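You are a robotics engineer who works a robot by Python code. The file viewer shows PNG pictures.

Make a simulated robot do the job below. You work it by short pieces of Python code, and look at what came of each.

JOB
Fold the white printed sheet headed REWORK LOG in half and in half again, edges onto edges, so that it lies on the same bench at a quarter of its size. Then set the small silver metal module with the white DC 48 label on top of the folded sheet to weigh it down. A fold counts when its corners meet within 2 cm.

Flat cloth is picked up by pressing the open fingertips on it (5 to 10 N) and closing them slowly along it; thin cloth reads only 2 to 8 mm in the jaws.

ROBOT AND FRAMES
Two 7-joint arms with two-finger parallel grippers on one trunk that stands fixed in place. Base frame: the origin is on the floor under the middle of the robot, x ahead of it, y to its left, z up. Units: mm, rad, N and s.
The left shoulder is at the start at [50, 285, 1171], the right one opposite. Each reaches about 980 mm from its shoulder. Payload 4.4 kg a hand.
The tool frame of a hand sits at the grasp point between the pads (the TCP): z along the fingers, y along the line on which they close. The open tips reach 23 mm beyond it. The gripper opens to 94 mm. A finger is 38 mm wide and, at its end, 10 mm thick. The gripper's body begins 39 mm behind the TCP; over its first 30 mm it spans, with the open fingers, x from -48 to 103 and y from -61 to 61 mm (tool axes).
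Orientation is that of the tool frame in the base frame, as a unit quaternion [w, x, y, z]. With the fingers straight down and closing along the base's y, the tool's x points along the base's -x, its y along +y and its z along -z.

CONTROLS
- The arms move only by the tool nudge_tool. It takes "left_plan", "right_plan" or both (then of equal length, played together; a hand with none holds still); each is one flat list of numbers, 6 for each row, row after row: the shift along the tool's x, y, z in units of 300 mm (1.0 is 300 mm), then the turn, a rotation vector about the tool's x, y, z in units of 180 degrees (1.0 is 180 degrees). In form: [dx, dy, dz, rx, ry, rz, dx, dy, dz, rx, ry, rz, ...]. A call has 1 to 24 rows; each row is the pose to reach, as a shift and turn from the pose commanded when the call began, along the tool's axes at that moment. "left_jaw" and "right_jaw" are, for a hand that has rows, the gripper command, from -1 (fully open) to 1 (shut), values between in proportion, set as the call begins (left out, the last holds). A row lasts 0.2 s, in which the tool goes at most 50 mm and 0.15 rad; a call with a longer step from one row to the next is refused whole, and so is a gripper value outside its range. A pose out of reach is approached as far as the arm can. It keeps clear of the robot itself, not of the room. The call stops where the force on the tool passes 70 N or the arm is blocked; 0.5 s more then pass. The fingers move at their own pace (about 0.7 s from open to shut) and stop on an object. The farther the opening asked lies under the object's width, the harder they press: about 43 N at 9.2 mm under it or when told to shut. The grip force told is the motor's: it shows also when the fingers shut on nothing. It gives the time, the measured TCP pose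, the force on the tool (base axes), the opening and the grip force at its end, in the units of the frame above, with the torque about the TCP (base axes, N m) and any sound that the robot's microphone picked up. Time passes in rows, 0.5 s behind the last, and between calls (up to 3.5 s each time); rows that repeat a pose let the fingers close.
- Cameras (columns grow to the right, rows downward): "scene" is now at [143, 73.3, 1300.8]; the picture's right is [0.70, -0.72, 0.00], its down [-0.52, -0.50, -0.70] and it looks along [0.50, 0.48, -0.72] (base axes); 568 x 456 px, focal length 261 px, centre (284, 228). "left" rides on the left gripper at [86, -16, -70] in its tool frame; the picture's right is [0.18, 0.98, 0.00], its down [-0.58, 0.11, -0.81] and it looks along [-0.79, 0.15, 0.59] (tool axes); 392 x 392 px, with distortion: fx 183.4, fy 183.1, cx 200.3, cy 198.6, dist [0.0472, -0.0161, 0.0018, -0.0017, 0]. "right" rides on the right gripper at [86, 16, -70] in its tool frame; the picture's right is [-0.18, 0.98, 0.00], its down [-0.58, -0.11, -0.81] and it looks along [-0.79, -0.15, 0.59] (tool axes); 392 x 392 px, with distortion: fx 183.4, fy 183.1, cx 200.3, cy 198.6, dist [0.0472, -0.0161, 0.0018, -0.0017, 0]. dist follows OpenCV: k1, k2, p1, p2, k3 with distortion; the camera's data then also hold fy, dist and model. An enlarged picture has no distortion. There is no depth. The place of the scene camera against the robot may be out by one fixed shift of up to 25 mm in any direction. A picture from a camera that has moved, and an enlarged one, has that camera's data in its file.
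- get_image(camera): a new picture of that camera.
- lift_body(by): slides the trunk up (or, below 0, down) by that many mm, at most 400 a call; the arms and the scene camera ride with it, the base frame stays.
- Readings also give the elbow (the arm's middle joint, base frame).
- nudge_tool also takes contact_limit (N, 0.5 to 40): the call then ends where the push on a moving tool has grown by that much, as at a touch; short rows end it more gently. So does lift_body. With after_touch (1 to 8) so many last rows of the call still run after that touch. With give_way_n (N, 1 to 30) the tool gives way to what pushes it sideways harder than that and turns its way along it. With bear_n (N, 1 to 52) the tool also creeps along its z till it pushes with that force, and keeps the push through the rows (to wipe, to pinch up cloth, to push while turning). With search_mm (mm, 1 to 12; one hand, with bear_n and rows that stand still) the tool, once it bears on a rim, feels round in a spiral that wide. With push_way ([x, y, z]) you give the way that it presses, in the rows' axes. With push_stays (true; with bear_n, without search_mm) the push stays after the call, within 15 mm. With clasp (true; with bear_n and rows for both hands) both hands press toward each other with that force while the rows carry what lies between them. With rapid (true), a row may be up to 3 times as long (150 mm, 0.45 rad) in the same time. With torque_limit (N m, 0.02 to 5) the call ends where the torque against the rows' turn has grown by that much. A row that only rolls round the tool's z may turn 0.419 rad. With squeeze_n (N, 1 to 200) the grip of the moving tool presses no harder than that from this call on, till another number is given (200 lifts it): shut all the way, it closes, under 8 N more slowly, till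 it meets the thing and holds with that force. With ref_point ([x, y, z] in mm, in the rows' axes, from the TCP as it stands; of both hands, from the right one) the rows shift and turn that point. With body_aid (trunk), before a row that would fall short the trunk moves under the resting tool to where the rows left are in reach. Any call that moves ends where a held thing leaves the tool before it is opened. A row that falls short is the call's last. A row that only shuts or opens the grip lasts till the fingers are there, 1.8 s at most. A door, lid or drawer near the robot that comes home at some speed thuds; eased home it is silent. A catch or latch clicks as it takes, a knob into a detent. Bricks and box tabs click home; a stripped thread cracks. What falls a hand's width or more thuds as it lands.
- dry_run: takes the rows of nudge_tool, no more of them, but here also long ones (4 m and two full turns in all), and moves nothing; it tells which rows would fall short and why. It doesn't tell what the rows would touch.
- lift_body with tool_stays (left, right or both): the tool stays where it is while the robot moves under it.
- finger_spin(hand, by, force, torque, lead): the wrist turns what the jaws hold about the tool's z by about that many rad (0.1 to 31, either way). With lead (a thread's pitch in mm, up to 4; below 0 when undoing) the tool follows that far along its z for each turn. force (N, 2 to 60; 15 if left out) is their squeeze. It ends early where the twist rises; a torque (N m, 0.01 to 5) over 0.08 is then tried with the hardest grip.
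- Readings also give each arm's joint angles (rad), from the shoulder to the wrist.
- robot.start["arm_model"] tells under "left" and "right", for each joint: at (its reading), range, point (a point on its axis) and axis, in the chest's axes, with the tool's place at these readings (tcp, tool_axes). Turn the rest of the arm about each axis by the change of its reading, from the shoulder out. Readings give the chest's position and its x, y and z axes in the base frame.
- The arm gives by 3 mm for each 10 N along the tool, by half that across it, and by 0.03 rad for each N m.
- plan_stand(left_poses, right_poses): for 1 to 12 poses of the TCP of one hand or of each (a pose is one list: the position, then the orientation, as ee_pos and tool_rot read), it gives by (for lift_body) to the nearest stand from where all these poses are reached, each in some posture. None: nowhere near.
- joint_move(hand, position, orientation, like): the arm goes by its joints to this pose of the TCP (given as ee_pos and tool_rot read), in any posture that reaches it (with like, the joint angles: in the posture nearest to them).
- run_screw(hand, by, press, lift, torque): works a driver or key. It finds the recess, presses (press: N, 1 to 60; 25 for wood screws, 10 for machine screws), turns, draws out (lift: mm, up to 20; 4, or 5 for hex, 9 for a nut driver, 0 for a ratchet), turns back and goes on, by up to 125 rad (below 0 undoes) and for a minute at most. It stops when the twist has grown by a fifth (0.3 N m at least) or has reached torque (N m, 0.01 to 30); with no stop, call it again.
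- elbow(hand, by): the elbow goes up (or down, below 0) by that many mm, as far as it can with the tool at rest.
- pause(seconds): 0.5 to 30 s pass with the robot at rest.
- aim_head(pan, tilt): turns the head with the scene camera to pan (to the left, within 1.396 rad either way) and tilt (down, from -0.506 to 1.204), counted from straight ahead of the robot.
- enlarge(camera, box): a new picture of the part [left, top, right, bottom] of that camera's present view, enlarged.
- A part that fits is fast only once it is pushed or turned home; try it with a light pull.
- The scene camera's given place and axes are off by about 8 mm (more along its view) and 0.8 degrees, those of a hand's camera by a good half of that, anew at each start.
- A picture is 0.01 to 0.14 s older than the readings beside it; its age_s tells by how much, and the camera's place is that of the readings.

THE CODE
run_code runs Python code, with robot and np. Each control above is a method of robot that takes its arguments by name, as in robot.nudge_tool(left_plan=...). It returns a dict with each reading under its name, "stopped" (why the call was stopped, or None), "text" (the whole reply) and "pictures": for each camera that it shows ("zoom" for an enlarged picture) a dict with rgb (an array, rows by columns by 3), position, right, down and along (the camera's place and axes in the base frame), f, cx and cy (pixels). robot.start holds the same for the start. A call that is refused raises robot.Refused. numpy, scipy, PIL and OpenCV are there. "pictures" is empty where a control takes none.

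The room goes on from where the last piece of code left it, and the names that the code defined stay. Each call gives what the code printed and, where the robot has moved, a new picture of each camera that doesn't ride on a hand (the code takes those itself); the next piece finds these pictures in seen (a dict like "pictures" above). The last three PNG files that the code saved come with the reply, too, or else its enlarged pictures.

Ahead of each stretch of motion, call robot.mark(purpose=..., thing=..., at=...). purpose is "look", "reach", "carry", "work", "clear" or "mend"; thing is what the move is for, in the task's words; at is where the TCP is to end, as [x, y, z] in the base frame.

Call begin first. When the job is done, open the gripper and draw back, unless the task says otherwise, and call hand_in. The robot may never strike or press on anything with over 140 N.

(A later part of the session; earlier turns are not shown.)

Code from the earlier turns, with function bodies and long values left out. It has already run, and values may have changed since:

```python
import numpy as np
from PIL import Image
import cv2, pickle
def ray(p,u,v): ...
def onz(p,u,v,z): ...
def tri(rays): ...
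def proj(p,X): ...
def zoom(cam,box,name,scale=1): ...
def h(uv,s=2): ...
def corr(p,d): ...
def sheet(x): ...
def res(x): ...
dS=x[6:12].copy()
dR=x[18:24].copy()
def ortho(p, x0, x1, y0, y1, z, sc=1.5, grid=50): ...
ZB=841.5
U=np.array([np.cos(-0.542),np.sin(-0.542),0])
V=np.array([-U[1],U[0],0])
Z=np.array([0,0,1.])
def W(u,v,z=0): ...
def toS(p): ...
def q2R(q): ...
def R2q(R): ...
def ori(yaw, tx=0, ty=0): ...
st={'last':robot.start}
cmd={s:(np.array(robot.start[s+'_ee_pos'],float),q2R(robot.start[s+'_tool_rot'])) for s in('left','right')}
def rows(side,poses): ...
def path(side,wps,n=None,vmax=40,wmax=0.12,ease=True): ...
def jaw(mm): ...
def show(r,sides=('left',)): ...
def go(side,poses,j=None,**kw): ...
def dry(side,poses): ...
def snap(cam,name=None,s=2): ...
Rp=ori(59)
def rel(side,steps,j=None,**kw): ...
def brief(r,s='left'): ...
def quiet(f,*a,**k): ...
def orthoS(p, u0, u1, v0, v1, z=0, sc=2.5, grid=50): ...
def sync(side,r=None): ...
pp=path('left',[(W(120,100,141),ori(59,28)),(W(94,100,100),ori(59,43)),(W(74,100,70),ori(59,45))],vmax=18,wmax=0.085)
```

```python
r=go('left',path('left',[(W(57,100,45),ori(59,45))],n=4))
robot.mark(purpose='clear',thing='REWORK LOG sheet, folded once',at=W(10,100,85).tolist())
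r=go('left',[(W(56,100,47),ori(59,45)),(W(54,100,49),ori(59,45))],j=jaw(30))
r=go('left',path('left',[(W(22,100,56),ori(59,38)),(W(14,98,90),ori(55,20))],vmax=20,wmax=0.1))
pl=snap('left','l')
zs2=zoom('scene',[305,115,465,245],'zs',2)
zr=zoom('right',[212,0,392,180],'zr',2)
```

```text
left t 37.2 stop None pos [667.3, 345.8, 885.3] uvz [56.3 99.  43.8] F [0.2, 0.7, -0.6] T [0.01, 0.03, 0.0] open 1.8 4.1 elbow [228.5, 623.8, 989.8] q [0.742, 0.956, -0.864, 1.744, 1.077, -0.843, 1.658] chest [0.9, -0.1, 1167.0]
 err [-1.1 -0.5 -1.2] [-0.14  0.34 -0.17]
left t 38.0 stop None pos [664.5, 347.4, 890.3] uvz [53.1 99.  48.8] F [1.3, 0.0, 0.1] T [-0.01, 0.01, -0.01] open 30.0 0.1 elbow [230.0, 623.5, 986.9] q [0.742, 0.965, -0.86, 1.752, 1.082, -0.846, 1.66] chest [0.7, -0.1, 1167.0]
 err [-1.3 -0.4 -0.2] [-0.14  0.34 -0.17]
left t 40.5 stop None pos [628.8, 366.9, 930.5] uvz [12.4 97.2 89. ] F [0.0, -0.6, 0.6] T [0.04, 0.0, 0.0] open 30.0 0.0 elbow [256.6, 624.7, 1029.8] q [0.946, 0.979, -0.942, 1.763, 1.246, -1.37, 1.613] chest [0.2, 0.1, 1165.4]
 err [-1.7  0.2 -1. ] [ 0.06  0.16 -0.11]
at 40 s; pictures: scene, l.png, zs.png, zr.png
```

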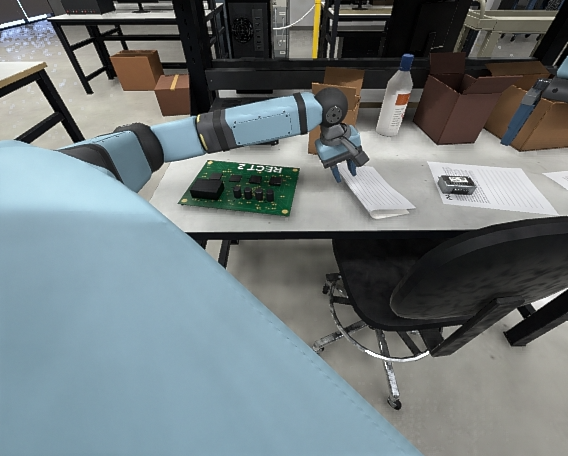

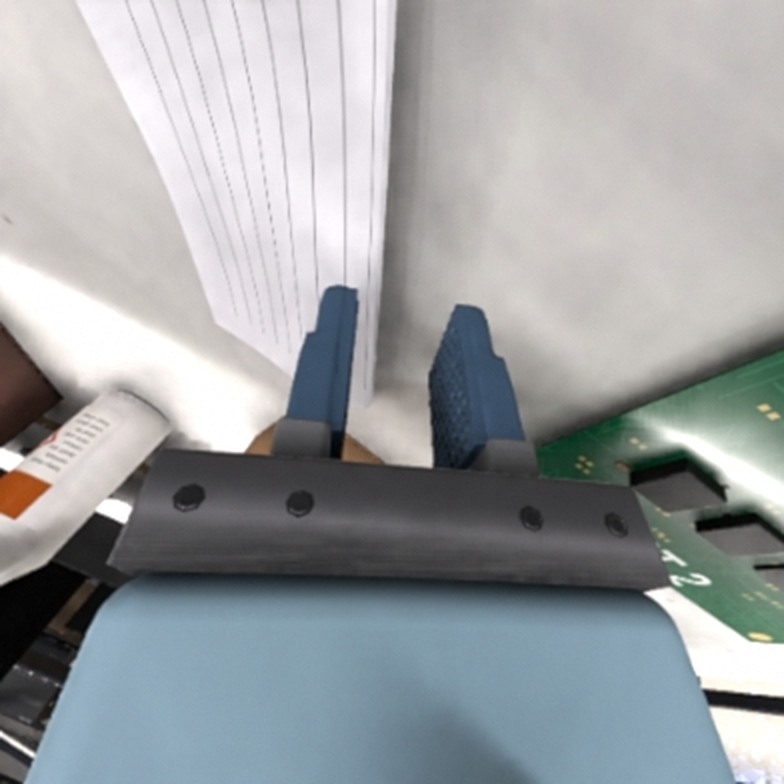

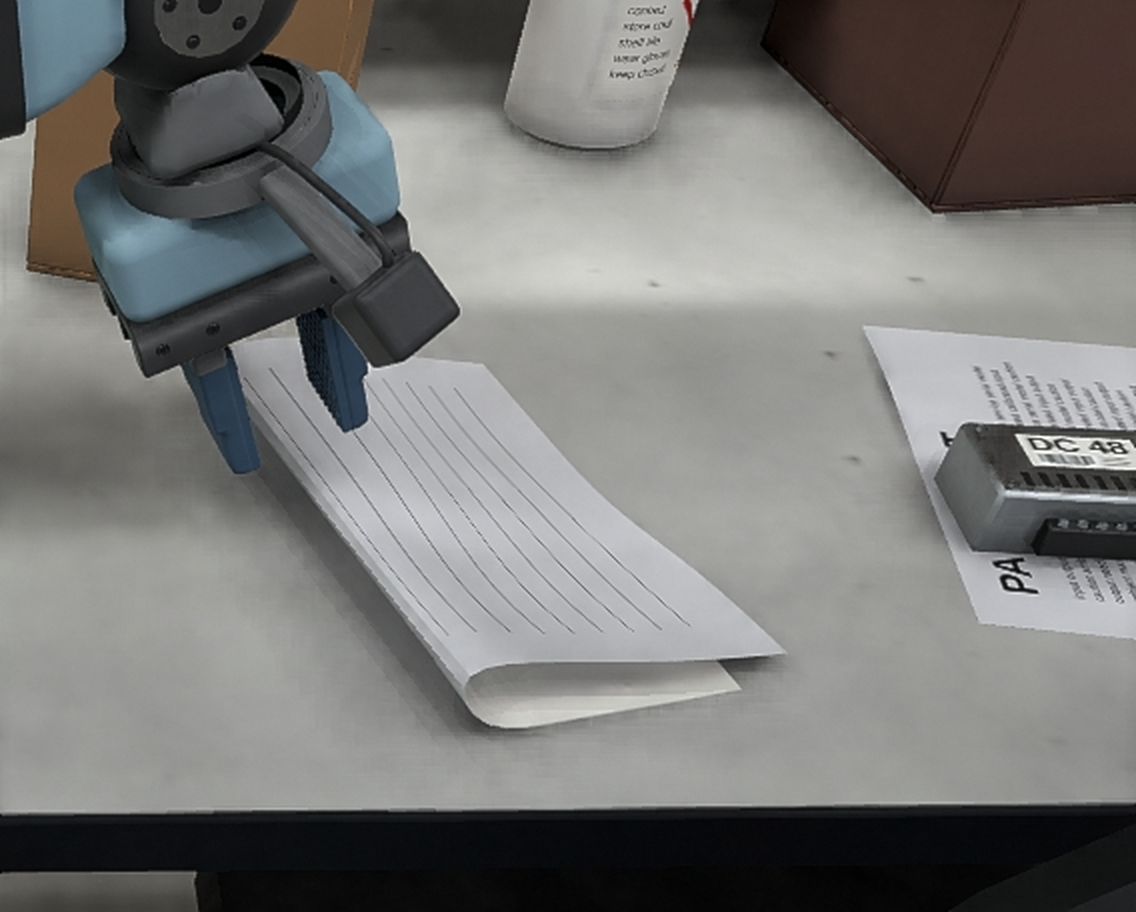

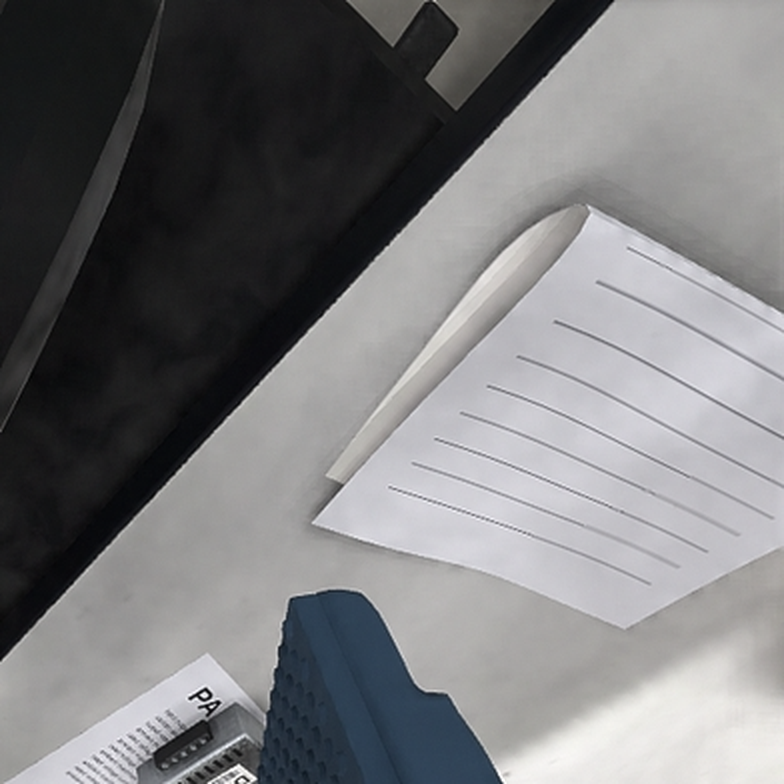

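```python
cs=corr(zs2,dS);cr=corr(zr,dR)
for n,a,b in [('A',(741,689),(327,476)),('D',(787,654),(311,523)),('C',(483,364),(626,628)),('apex',(469,678),(586,205))]:
    X,e=tri([ray(cs,*h(a)),ray(cr,*h(b))]);print(n,toS(X).round(1),e)
print('C',[toS(tri([ray(pl,*h((217,322))),ray(c,*h(a))])[0]).round(1) for c,a in((cs,(483,364)),(cr,(626,628)))])
print('apex far',toS(tri([ray(pl,*h((372,405))),ray(cs,*h((228,347)))])[0]).round(1))
zs5=zoom('scene',[360,190,420,230],'zs',2)
```

```text
A [170.5 -10.6   0.7] [0.1, 0.1]
D [189.   -6.5   9.5] [0.4, 0.4]
C [180.8 205.5   3.2] [0.1, 0.1]
apex [ 52.3 -13.   33.1] [1.4, 1.4]
C [array([204.8, 239. , -24. ]), array([184.6, 217.6,  -7.9])]
apex far [ 33.3 162.3  57.2]
at 40 s; pictures: zs.png
```

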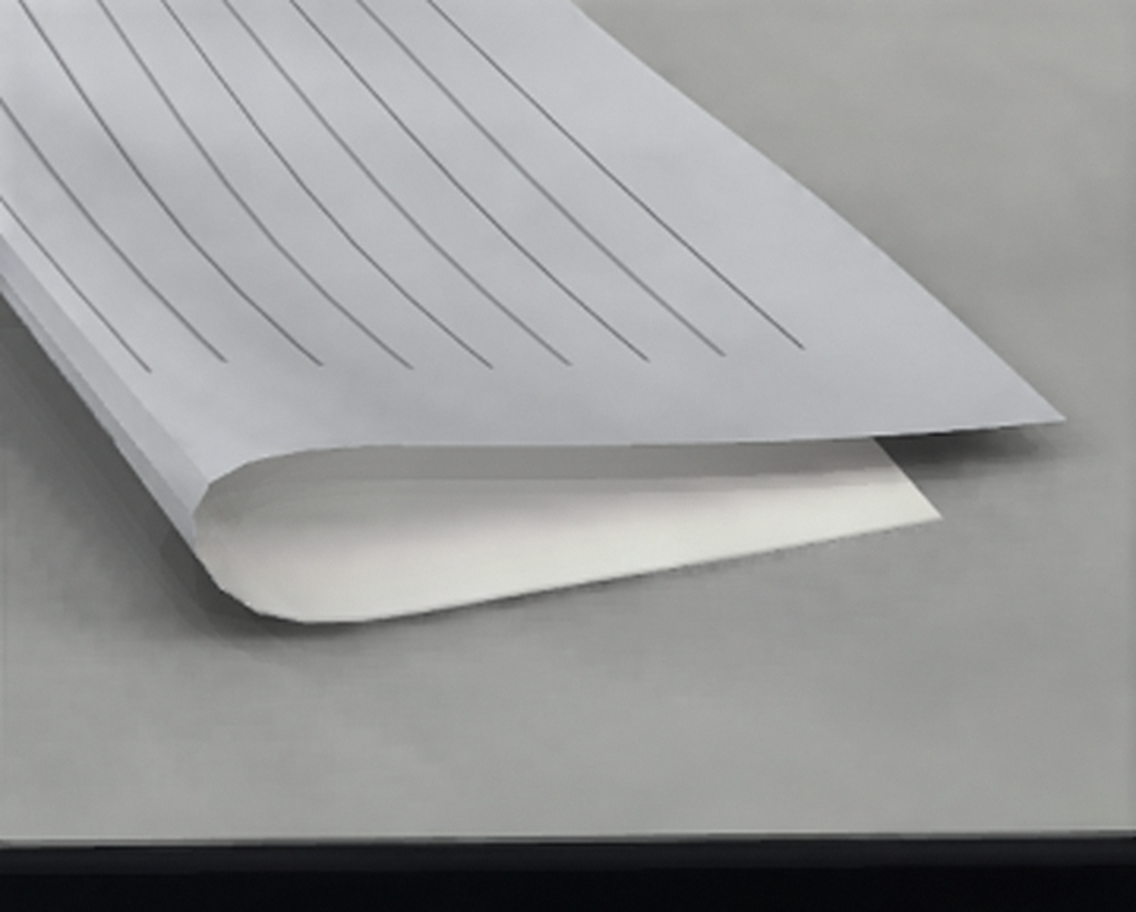

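```python
R2=ori(-29.5)
robot.mark(purpose='reach',thing='REWORK LOG sheet: crease of the first fold',at=W(72,97,60).tolist())
pp=path('left',[(W(40,97,90),ori(15,6)),(W(72,97,76),R2)],vmax=25,wmax=0.125)
dry('left',pp+[(W(50,97,24),R2)])
r=go('left',pp,j=-1)
pl=snap('left','l')
zs2=zoom('scene',[305,115,465,245],'zs',2)
zr=zoom('right',[212,0,392,180],'zr',2)
```

```text
every row is in reach
left t 44.2 stop None pos [679.6, 334.9, 915.6] uvz [72.4 96.  74.1] F [0.0, -1.1, -0.4] T [0.03, 0.0, 0.02] open 94.0 0.1 elbow [346.2, 557.7, 1050.9] q [1.169, 0.749, -1.162, 1.463, 1.269, -1.663, 0.12] chest [0.2, -0.0, 1166.8]
 err [-0.1 -1.1 -1.9] [ 0.06  0.22 -0.3 ]
at 44 s; pictures: scene, l.png, zs.png, zr.png
```

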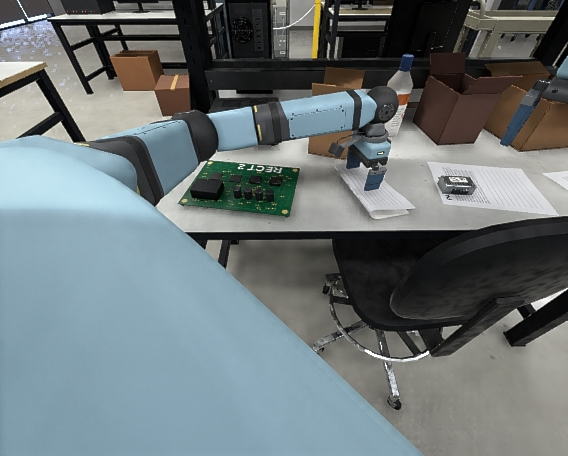

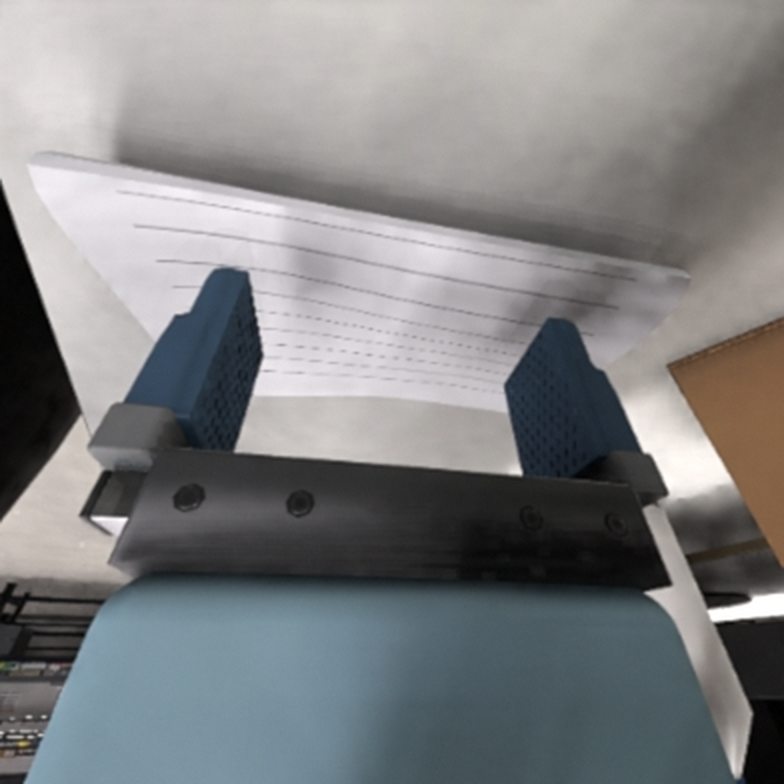

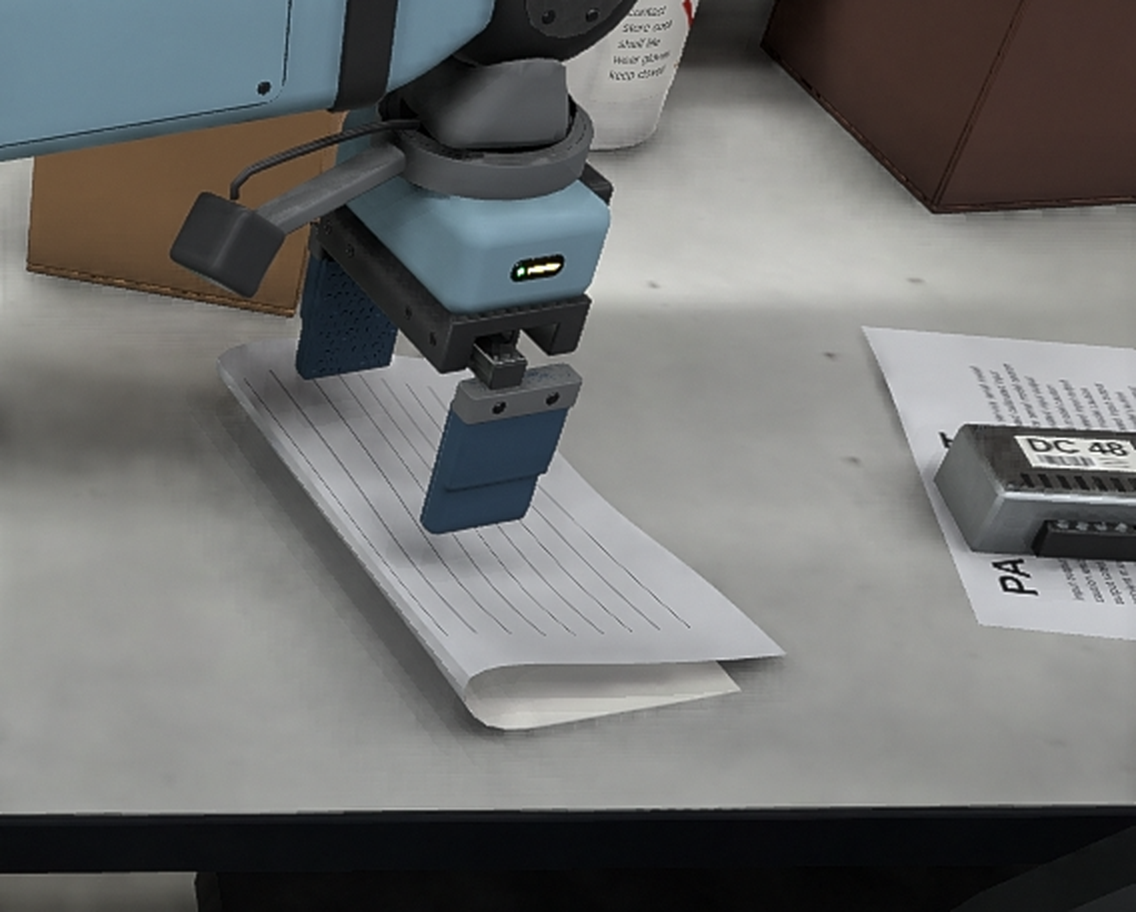

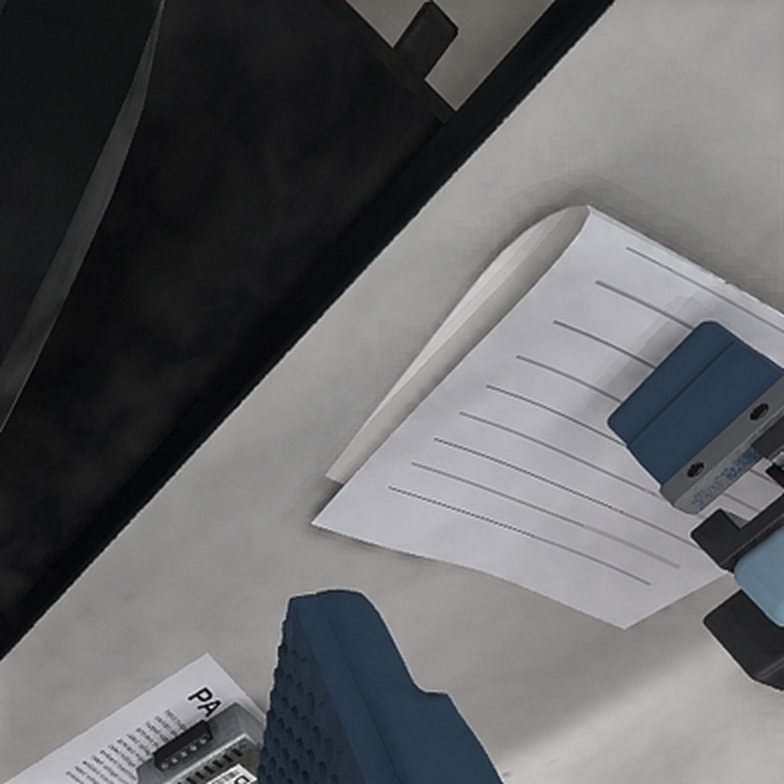

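```python
cs=corr(zs2,dS);cr=corr(zr,dR)
for n,a,b,c in [('l1 near',(446,636),(117,191),(627,248)),('l2 near',(476,631),(133,225),(596,282)),('l3 near',(511,633),(156,260),(554,321)),('l1 far',(245,379),(637,280),None),('l2 far',(270,369),(618,308),None),('apex near',(469,678),(28,165),(586,205)),('apex far',(224,351),(690,279),None)]:
    rs=[ray(cs,*h(a)),ray(pl,*h(b))]+([ray(cr,*h(c))] if c else [])
    X,e=tri(rs);print(n,toS(X).round(1),e, 'left only at that z',toS(onz(pl,*h(b),X[2])).round(1))
```

```text
l1 near [54.9  9.7 34. ] [0.6, 1.2, 1.3] left only at that z [53.6  9.4 34. ]
l2 near [66.1  9.8 33.3] [0.8, 1.8, 1.3] left only at that z [64.   9.7 33.3]
l3 near [81.1 10.1 28.9] [0.8, 1.6, 1.1] left only at that z [79.2 10.1 28.9]
l1 far [ 46.6 171.7  38.6] [0.4, 0.4] left only at that z [ 46.2 171.8  38.6]
l2 far [ 56.  170.1  42.6] [0.6, 0.6] left only at that z [ 55.4 170.   42.6]
apex near [ 52.4 -12.4  32.6] [1.6, 0.4, 1.6] left only at that z [ 52.  -12.1  32.6]
apex far [ 36.4 174.8  51.6] [0.8, 0.8] left only at that z [ 35.7 175.2  51.6]
at 44 s; pictures: none, as the robot has not moved
```

```python
R2=ori(-30)
robot.mark(purpose='work',thing='REWORK LOG sheet: press the first crease flat',at=W(55,96,24).tolist())
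pp=[(W(u,96.3,z),R2) for u,z in [(75,68),(76,59),(71,53),(65,48),(61,42),(58,36),(56,31),(55,27)]]
r=go('left',pp)
pl=snap('left','l')
zs2=zoom('scene',[305,115,465,245],'zs',2)
zr=zoom('right',[212,0,392,180],'zr',2)
```

```text
left t 46.2 stop None pos [663.4, 343.9, 867.1] uvz [53.9 95.4 25.6] F [-0.4, -0.8, -0.1] T [-0.02, 0.03, 0.0] open 94.0 0.0 elbow [332.5, 567.3, 1033.0] q [1.107, 0.78, -1.197, 1.482, 1.246, -1.58, 0.112] chest [0.3, -0.2, 1166.4]
 err [-1.4 -0.2 -1.4] [ 0.03  0.11 -0.27]
at 46 s; pictures: scene, l.png, zs.png, zr.png
```

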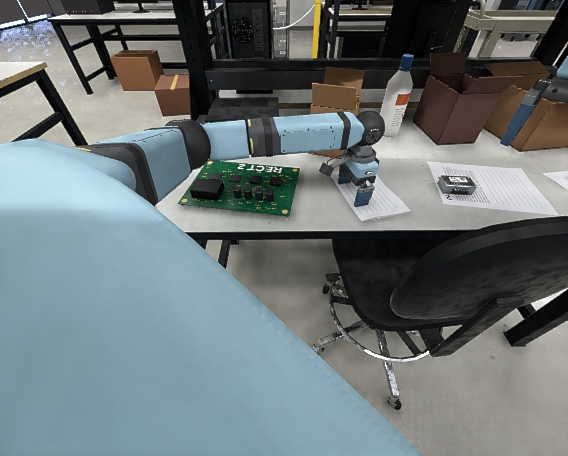

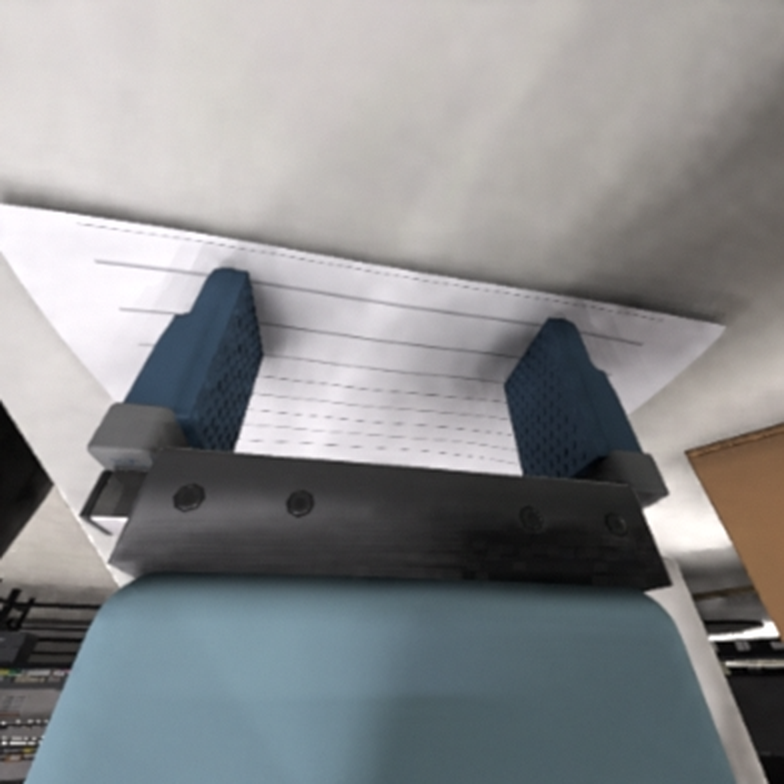

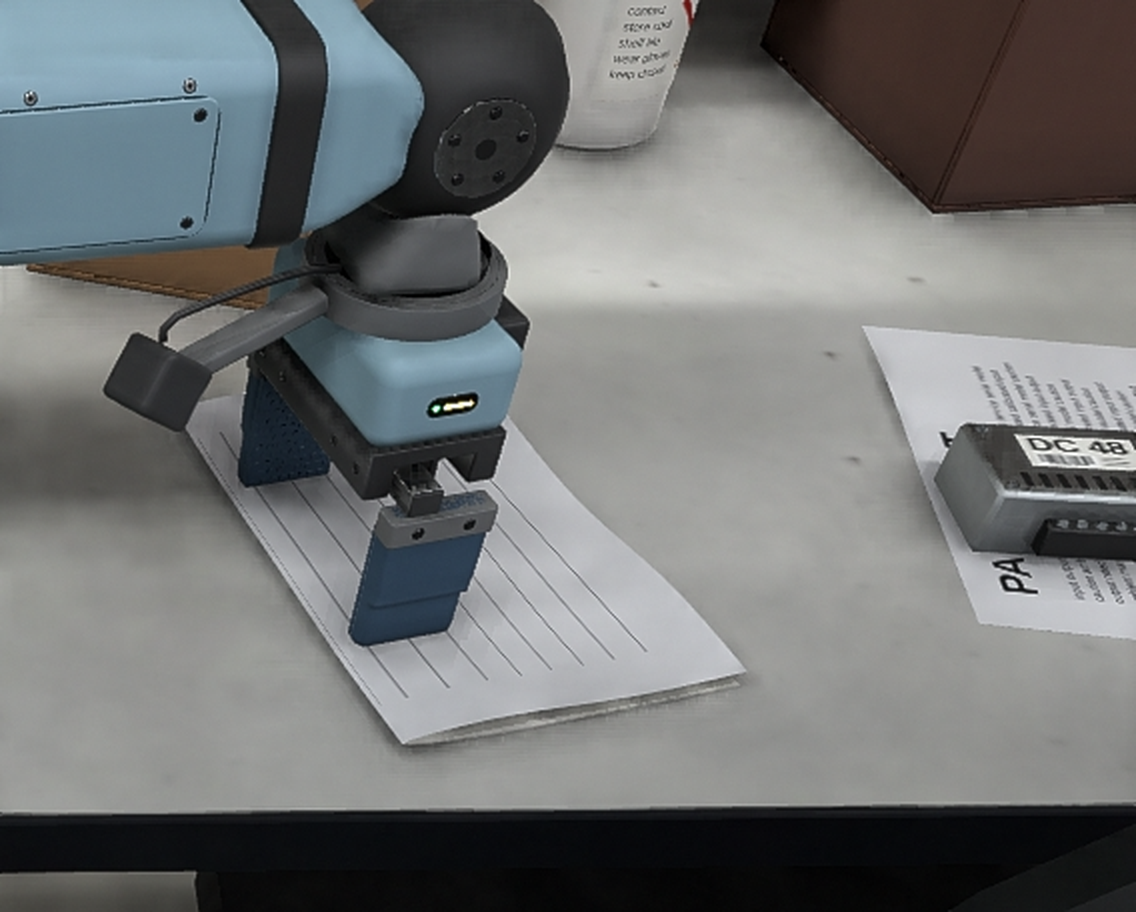

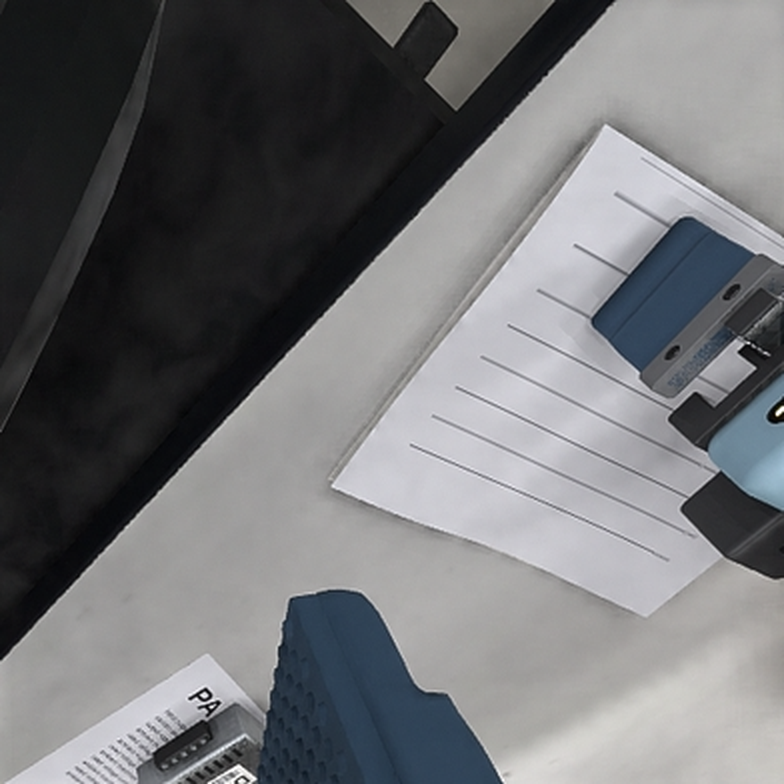

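```python
cs=corr(zs2,dS);cr=corr(zr,dR)
for n,uv in [('l1 near',(79,224)),('l1 far',(662,320)),('l2 near',(95,261)),('l2 far',(642,344)),('crease far',(724,326)),('crease near0',(0,204)),('tip -v',(248,271)),('tip +v',(548,320))]:
    print(n,toS(onz(pl,*h(uv),ZB+2.5)).round(1))
for n,a,b in [('A',(741,685),(329,480)),('D',(747,672),(333,487)),('crease near',(403,744),(605,124))]:
    X,e=tri([ray(cs,*h(a)),ray(cr,*h(b))]);print(n,toS(X).round(1),e)
print(toS(onz(cr,*h((646,616)),ZB+2)))
```

```text
l1 near [35.5  8.1  2.5]
l1 far [ 33.5 179.4   2.5]
l2 near [46.5  7.2  2.5]
l2 far [ 44.4 181.    2.5]
crease far [ 31.8 201.2   2.5]
crease near0 [33.7 -8.1  2.5]
tip -v [40.9 48.   2.5]
tip +v [ 40.6 143.    2.5]
A [171.4  -9.    1.3] [0.2, 0.2]
D [171.4  -9.    7.7] [0.2, 0.2]
crease near [ 34.8 -10.8   5.6] [0.3, 0.3]
[171.68465985 209.42456724   2.        ]
at 46 s; pictures: none, as the robot has not moved
```

```python
robot.mark(purpose='work',thing='REWORK LOG sheet: pinch up the second fold',at=W(54,95,23.5).tolist())
r=quiet(go,'left',[(W(55,95.6,24.5),R2)]*4,bear_n=12)
r=quiet(rel,'left',[(Z*0,Z*0)]*3,jaw(80),bear_n=12)
pl=snap('left','l')
zs2=zoom('scene',[315,140,435,235],'zs',2)
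zr=zoom('right',[252,10,392,150],'zr',2)
```

```text
>> uvz [53.5 95.  23.7] F uvz [-1.64  0.96 12.73] T uvz [-0.039 -0.07   0.   ] open 94.0 0.1 stop None
>> uvz [54.2 94.7 22.3] F uvz [ 0.58  0.29 12.65] T uvz [-0.12  -0.014 -0.03 ] open 80.1 2.4 stop None
at 49 s; pictures: scene, l.png, zs.png, zr.png
```

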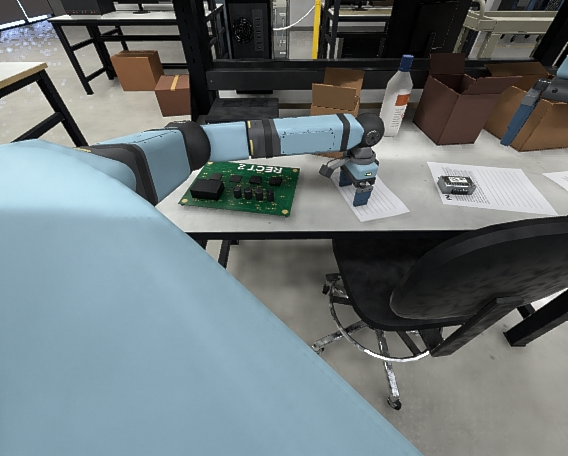

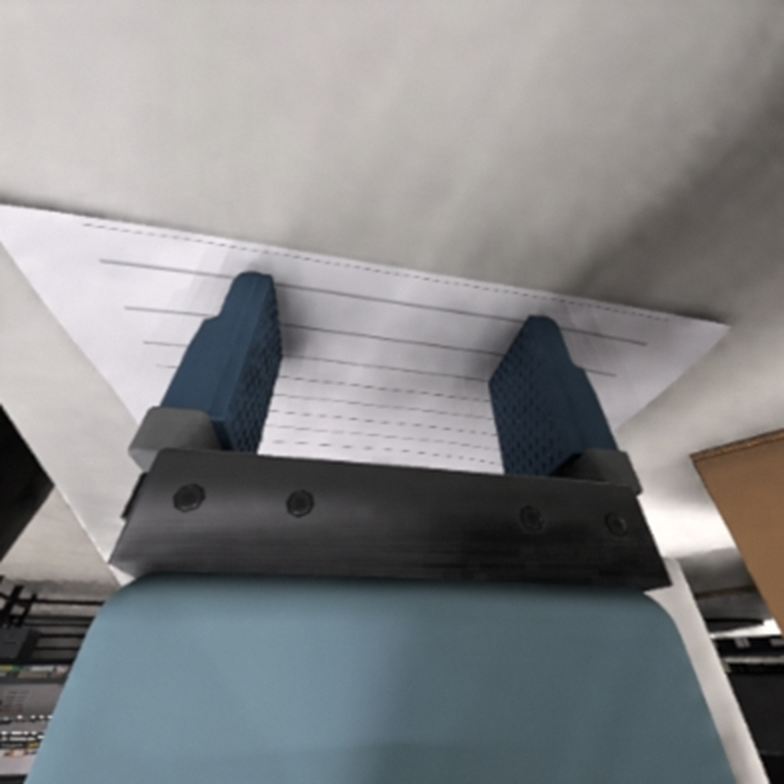

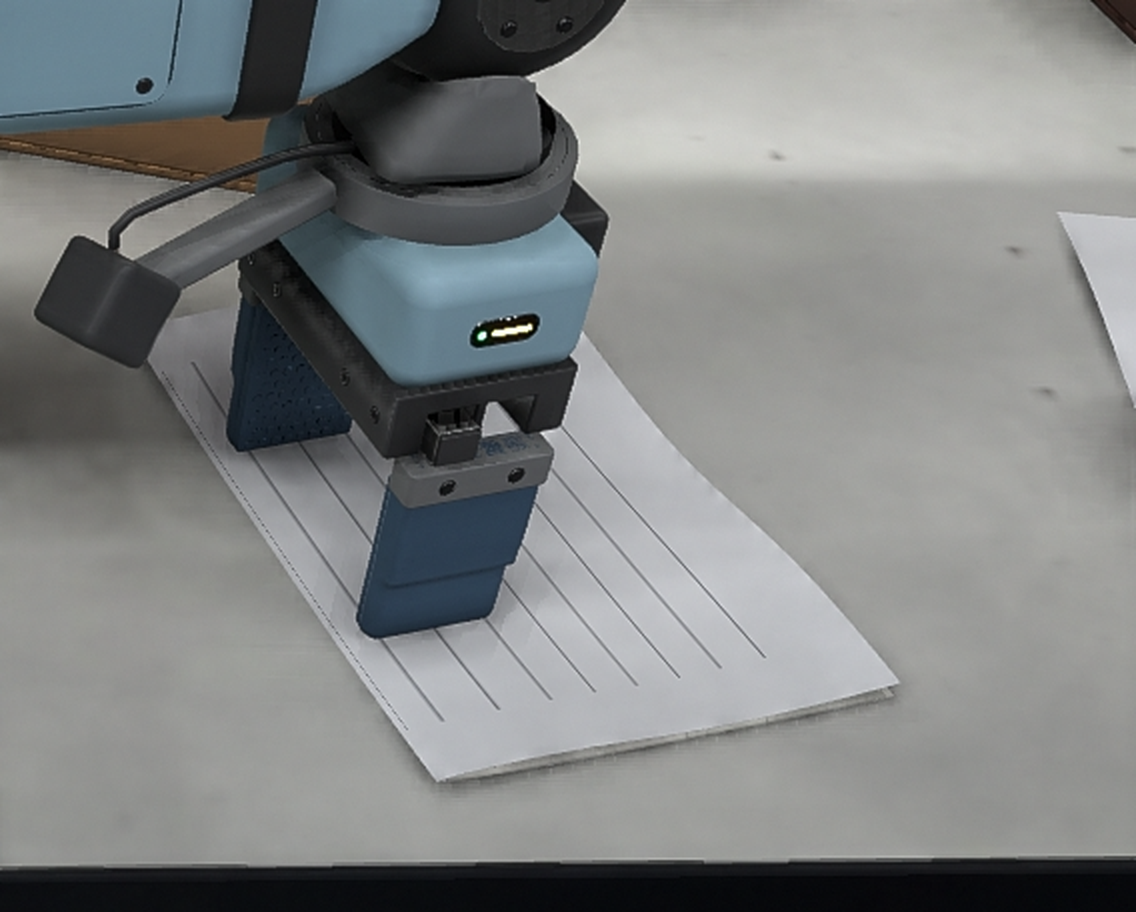

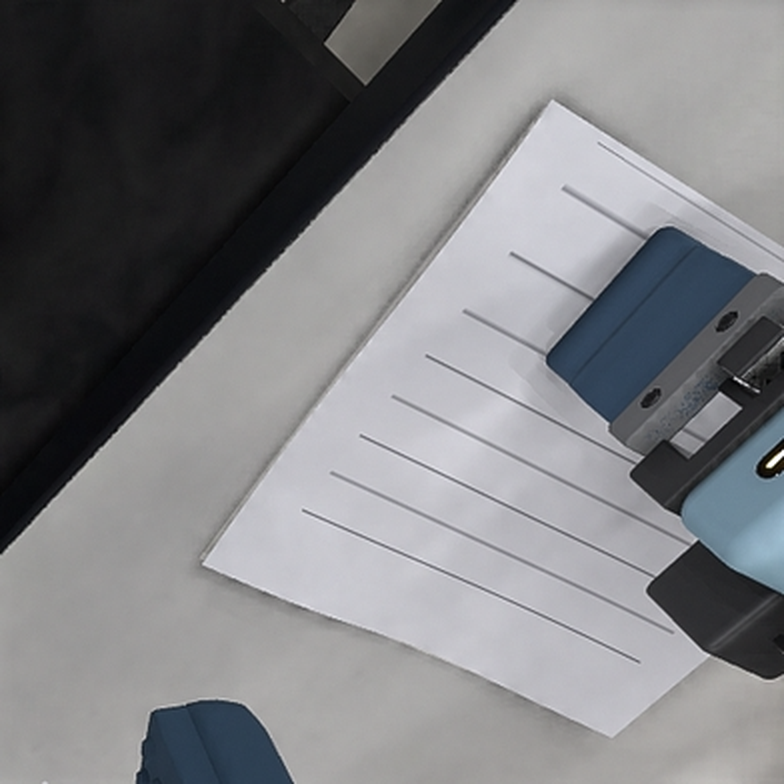

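```python
r=quiet(rel,'left',[(Z*0,Z*0)]*5,jaw(73),bear_n=14,squeeze_n=20)
pl=snap('left','l')
zs2=zoom('scene',[315,140,435,235],'zs',2)
zr=zoom('right',[252,10,392,150],'zr',2)
```

```text
>> uvz [54.3 95.  22.3] F uvz [-1.49  0.71 13.83] T uvz [ 0.063 -0.008  0.01 ] open 73.7 2.6 stop None
at 50 s; pictures: scene, l.png, zs.png, zr.png
```

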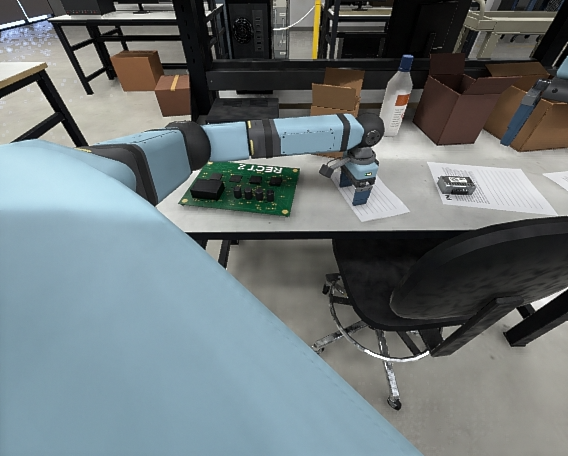

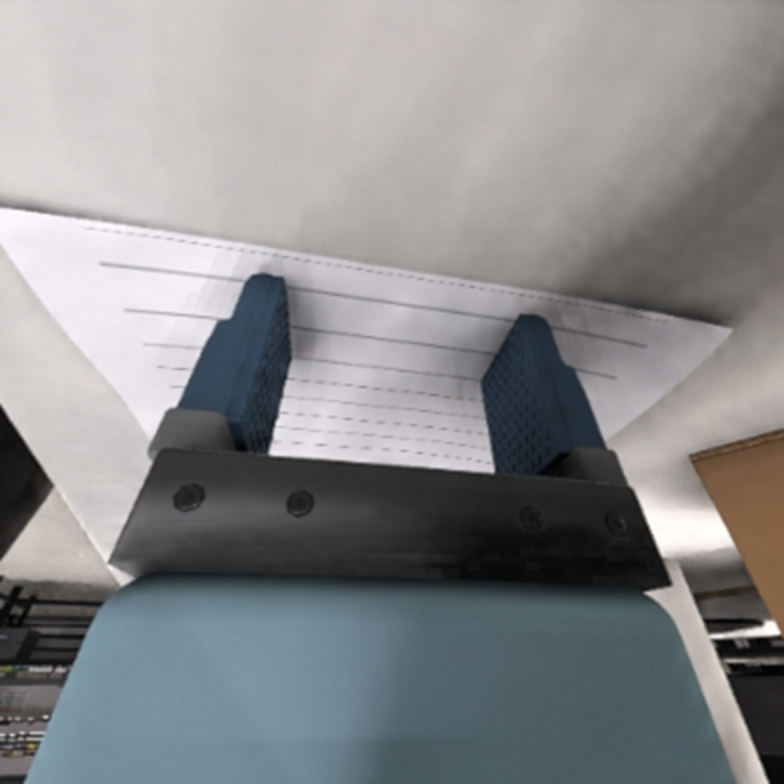

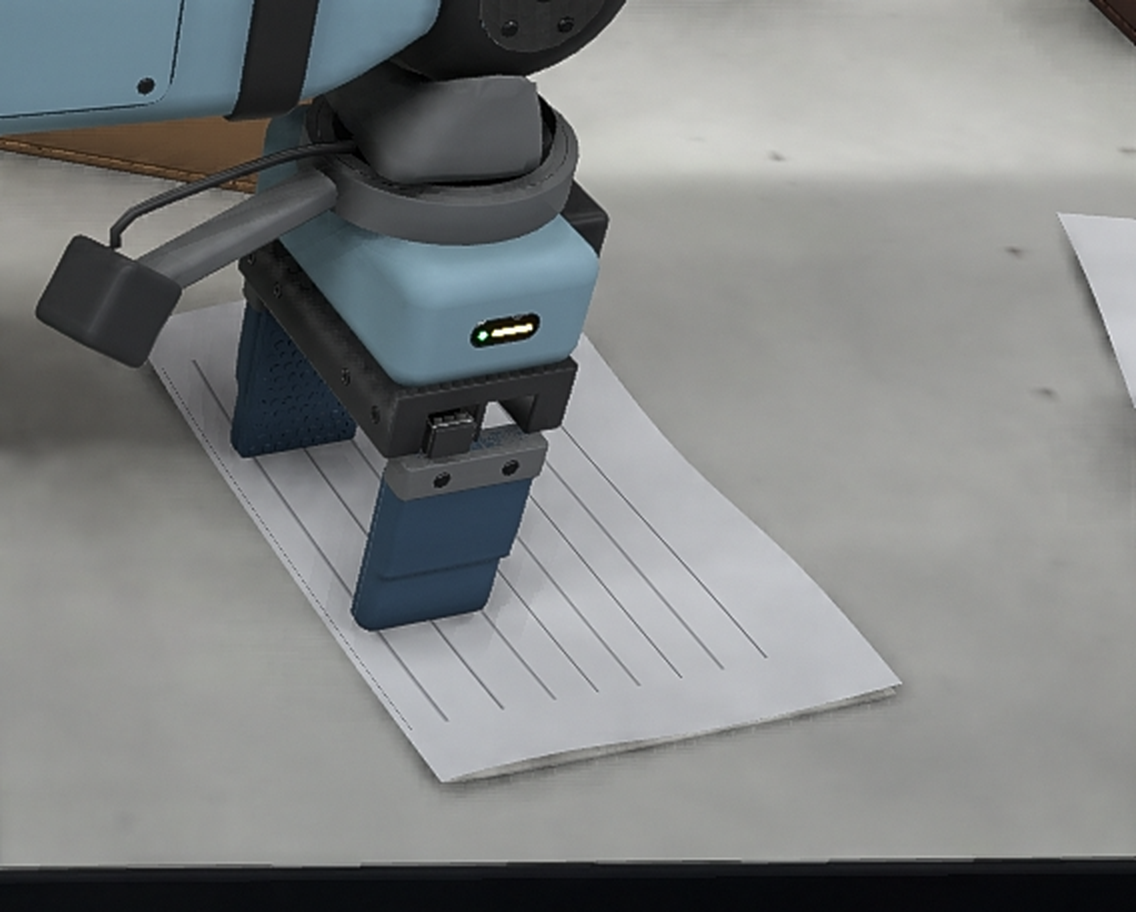

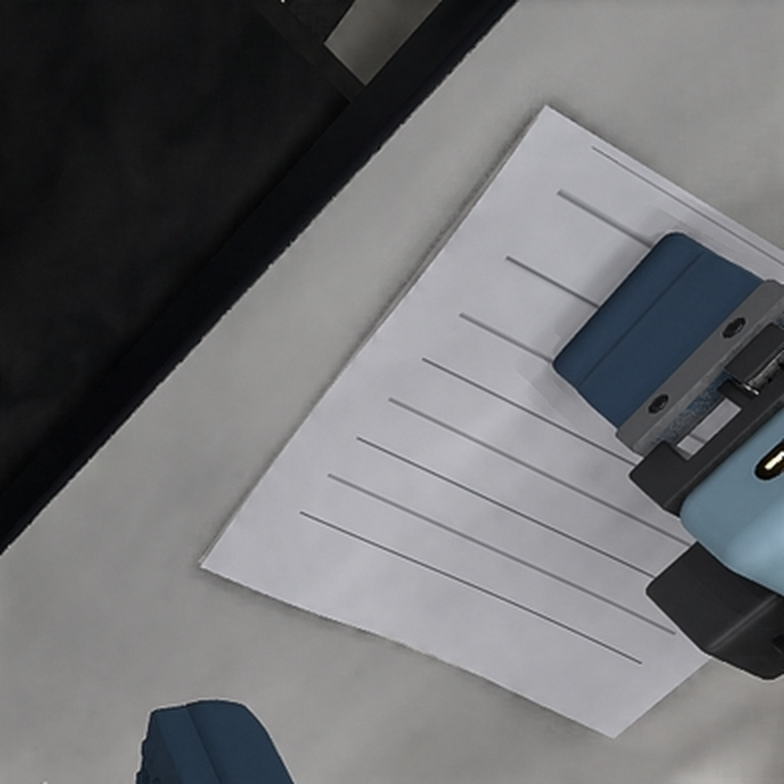

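```python
za=zoom('right',[280,95,370,150],'zr',2)
zb=zoom('scene',[368,168,418,215],'zs',2)
o=orthoS(corr(za,dR),100,200,-30,230,1,4,0)
o2=orthoS(corr(zb,dS),100,200,-30,230,1,4,0)
g=cv2.cvtColor(o,cv2.COLOR_RGB2LAB)
im=np.concatenate([np.rot90(o),np.rot90(o2)],0)
im=cv2.resize(im,None,fx=1,fy=1.3)
for v in range(-20,231,10): 
    x_=int((230-v)*4);cv2.line(im,(x_,0),(x_,8),(255,0,0),1);cv2.putText(im,str(v),(x_-10,20),0,.35,(255,0,0),1)
Image.fromarray(im).save('o.png')
```

```text
at 50 s; pictures: zr.png, zs.png, o.png
```

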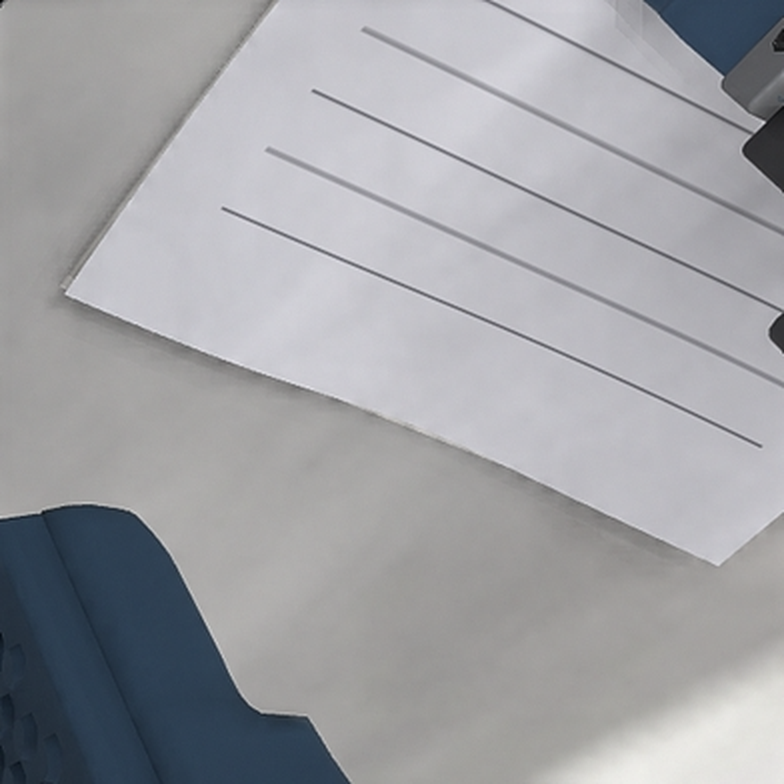

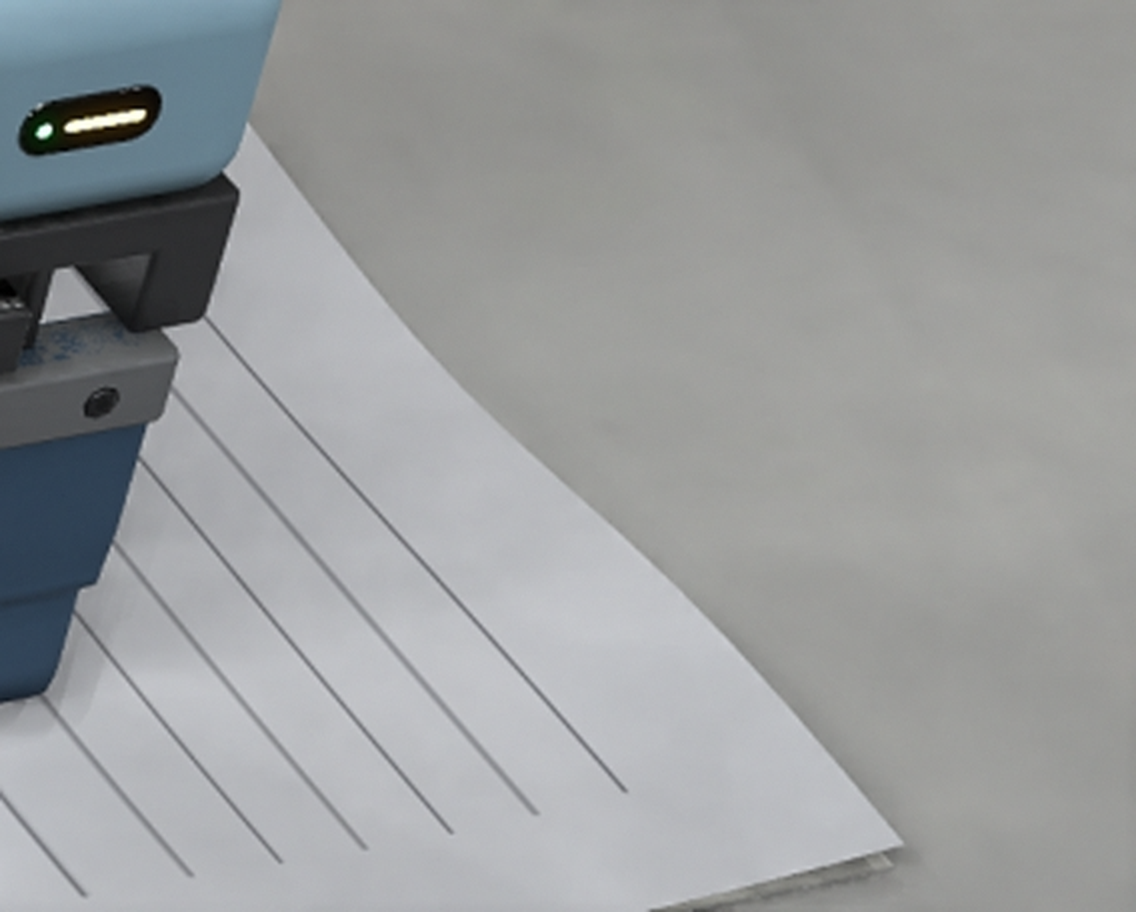

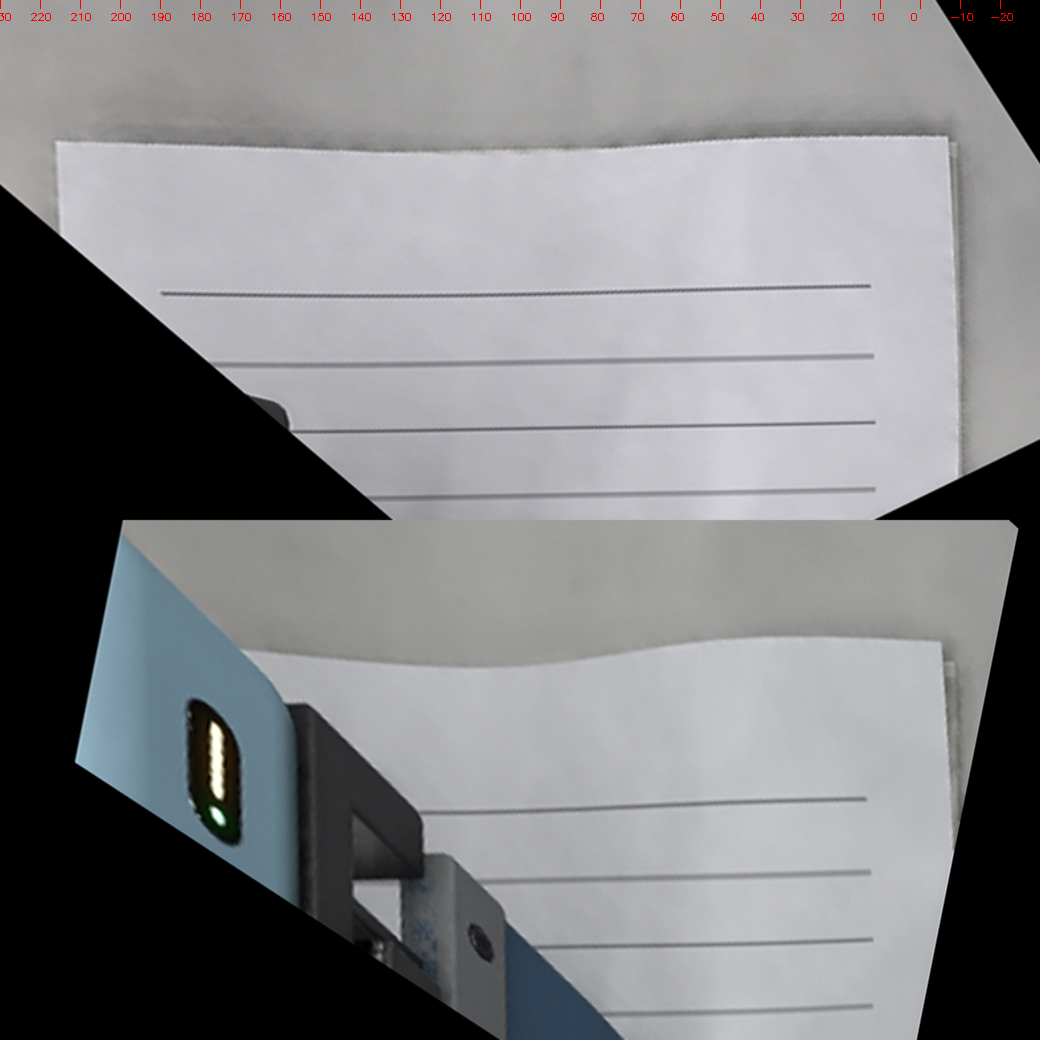

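```python
robot.mark(purpose='mend',thing='REWORK LOG sheet: pinch the second fold further from the crease',at=W(100,96,24).tolist())
r=quiet(rel,'left',[(Z*8,Z*0),(Z*15,Z*0),(Z*17+U*15,Z*0),(Z*17+U*35,Z*0),(Z*15+U*46,Z*0)],-1)
sync('left')
pl=snap('left','l')
zs2=zoom('scene',[315,140,435,235],'zs',2)
zr=zoom('right',[252,10,392,150],'zr',2)
```

```text
>> uvz [99.4 94.9 30.4] F uvz [ 0.36 -0.02  0.7 ] T uvz [-0.031 -0.007 -0.01 ] open 93.5 0.0 stop None
at 52 s; pictures: scene, l.png, zs.png, zr.png
```

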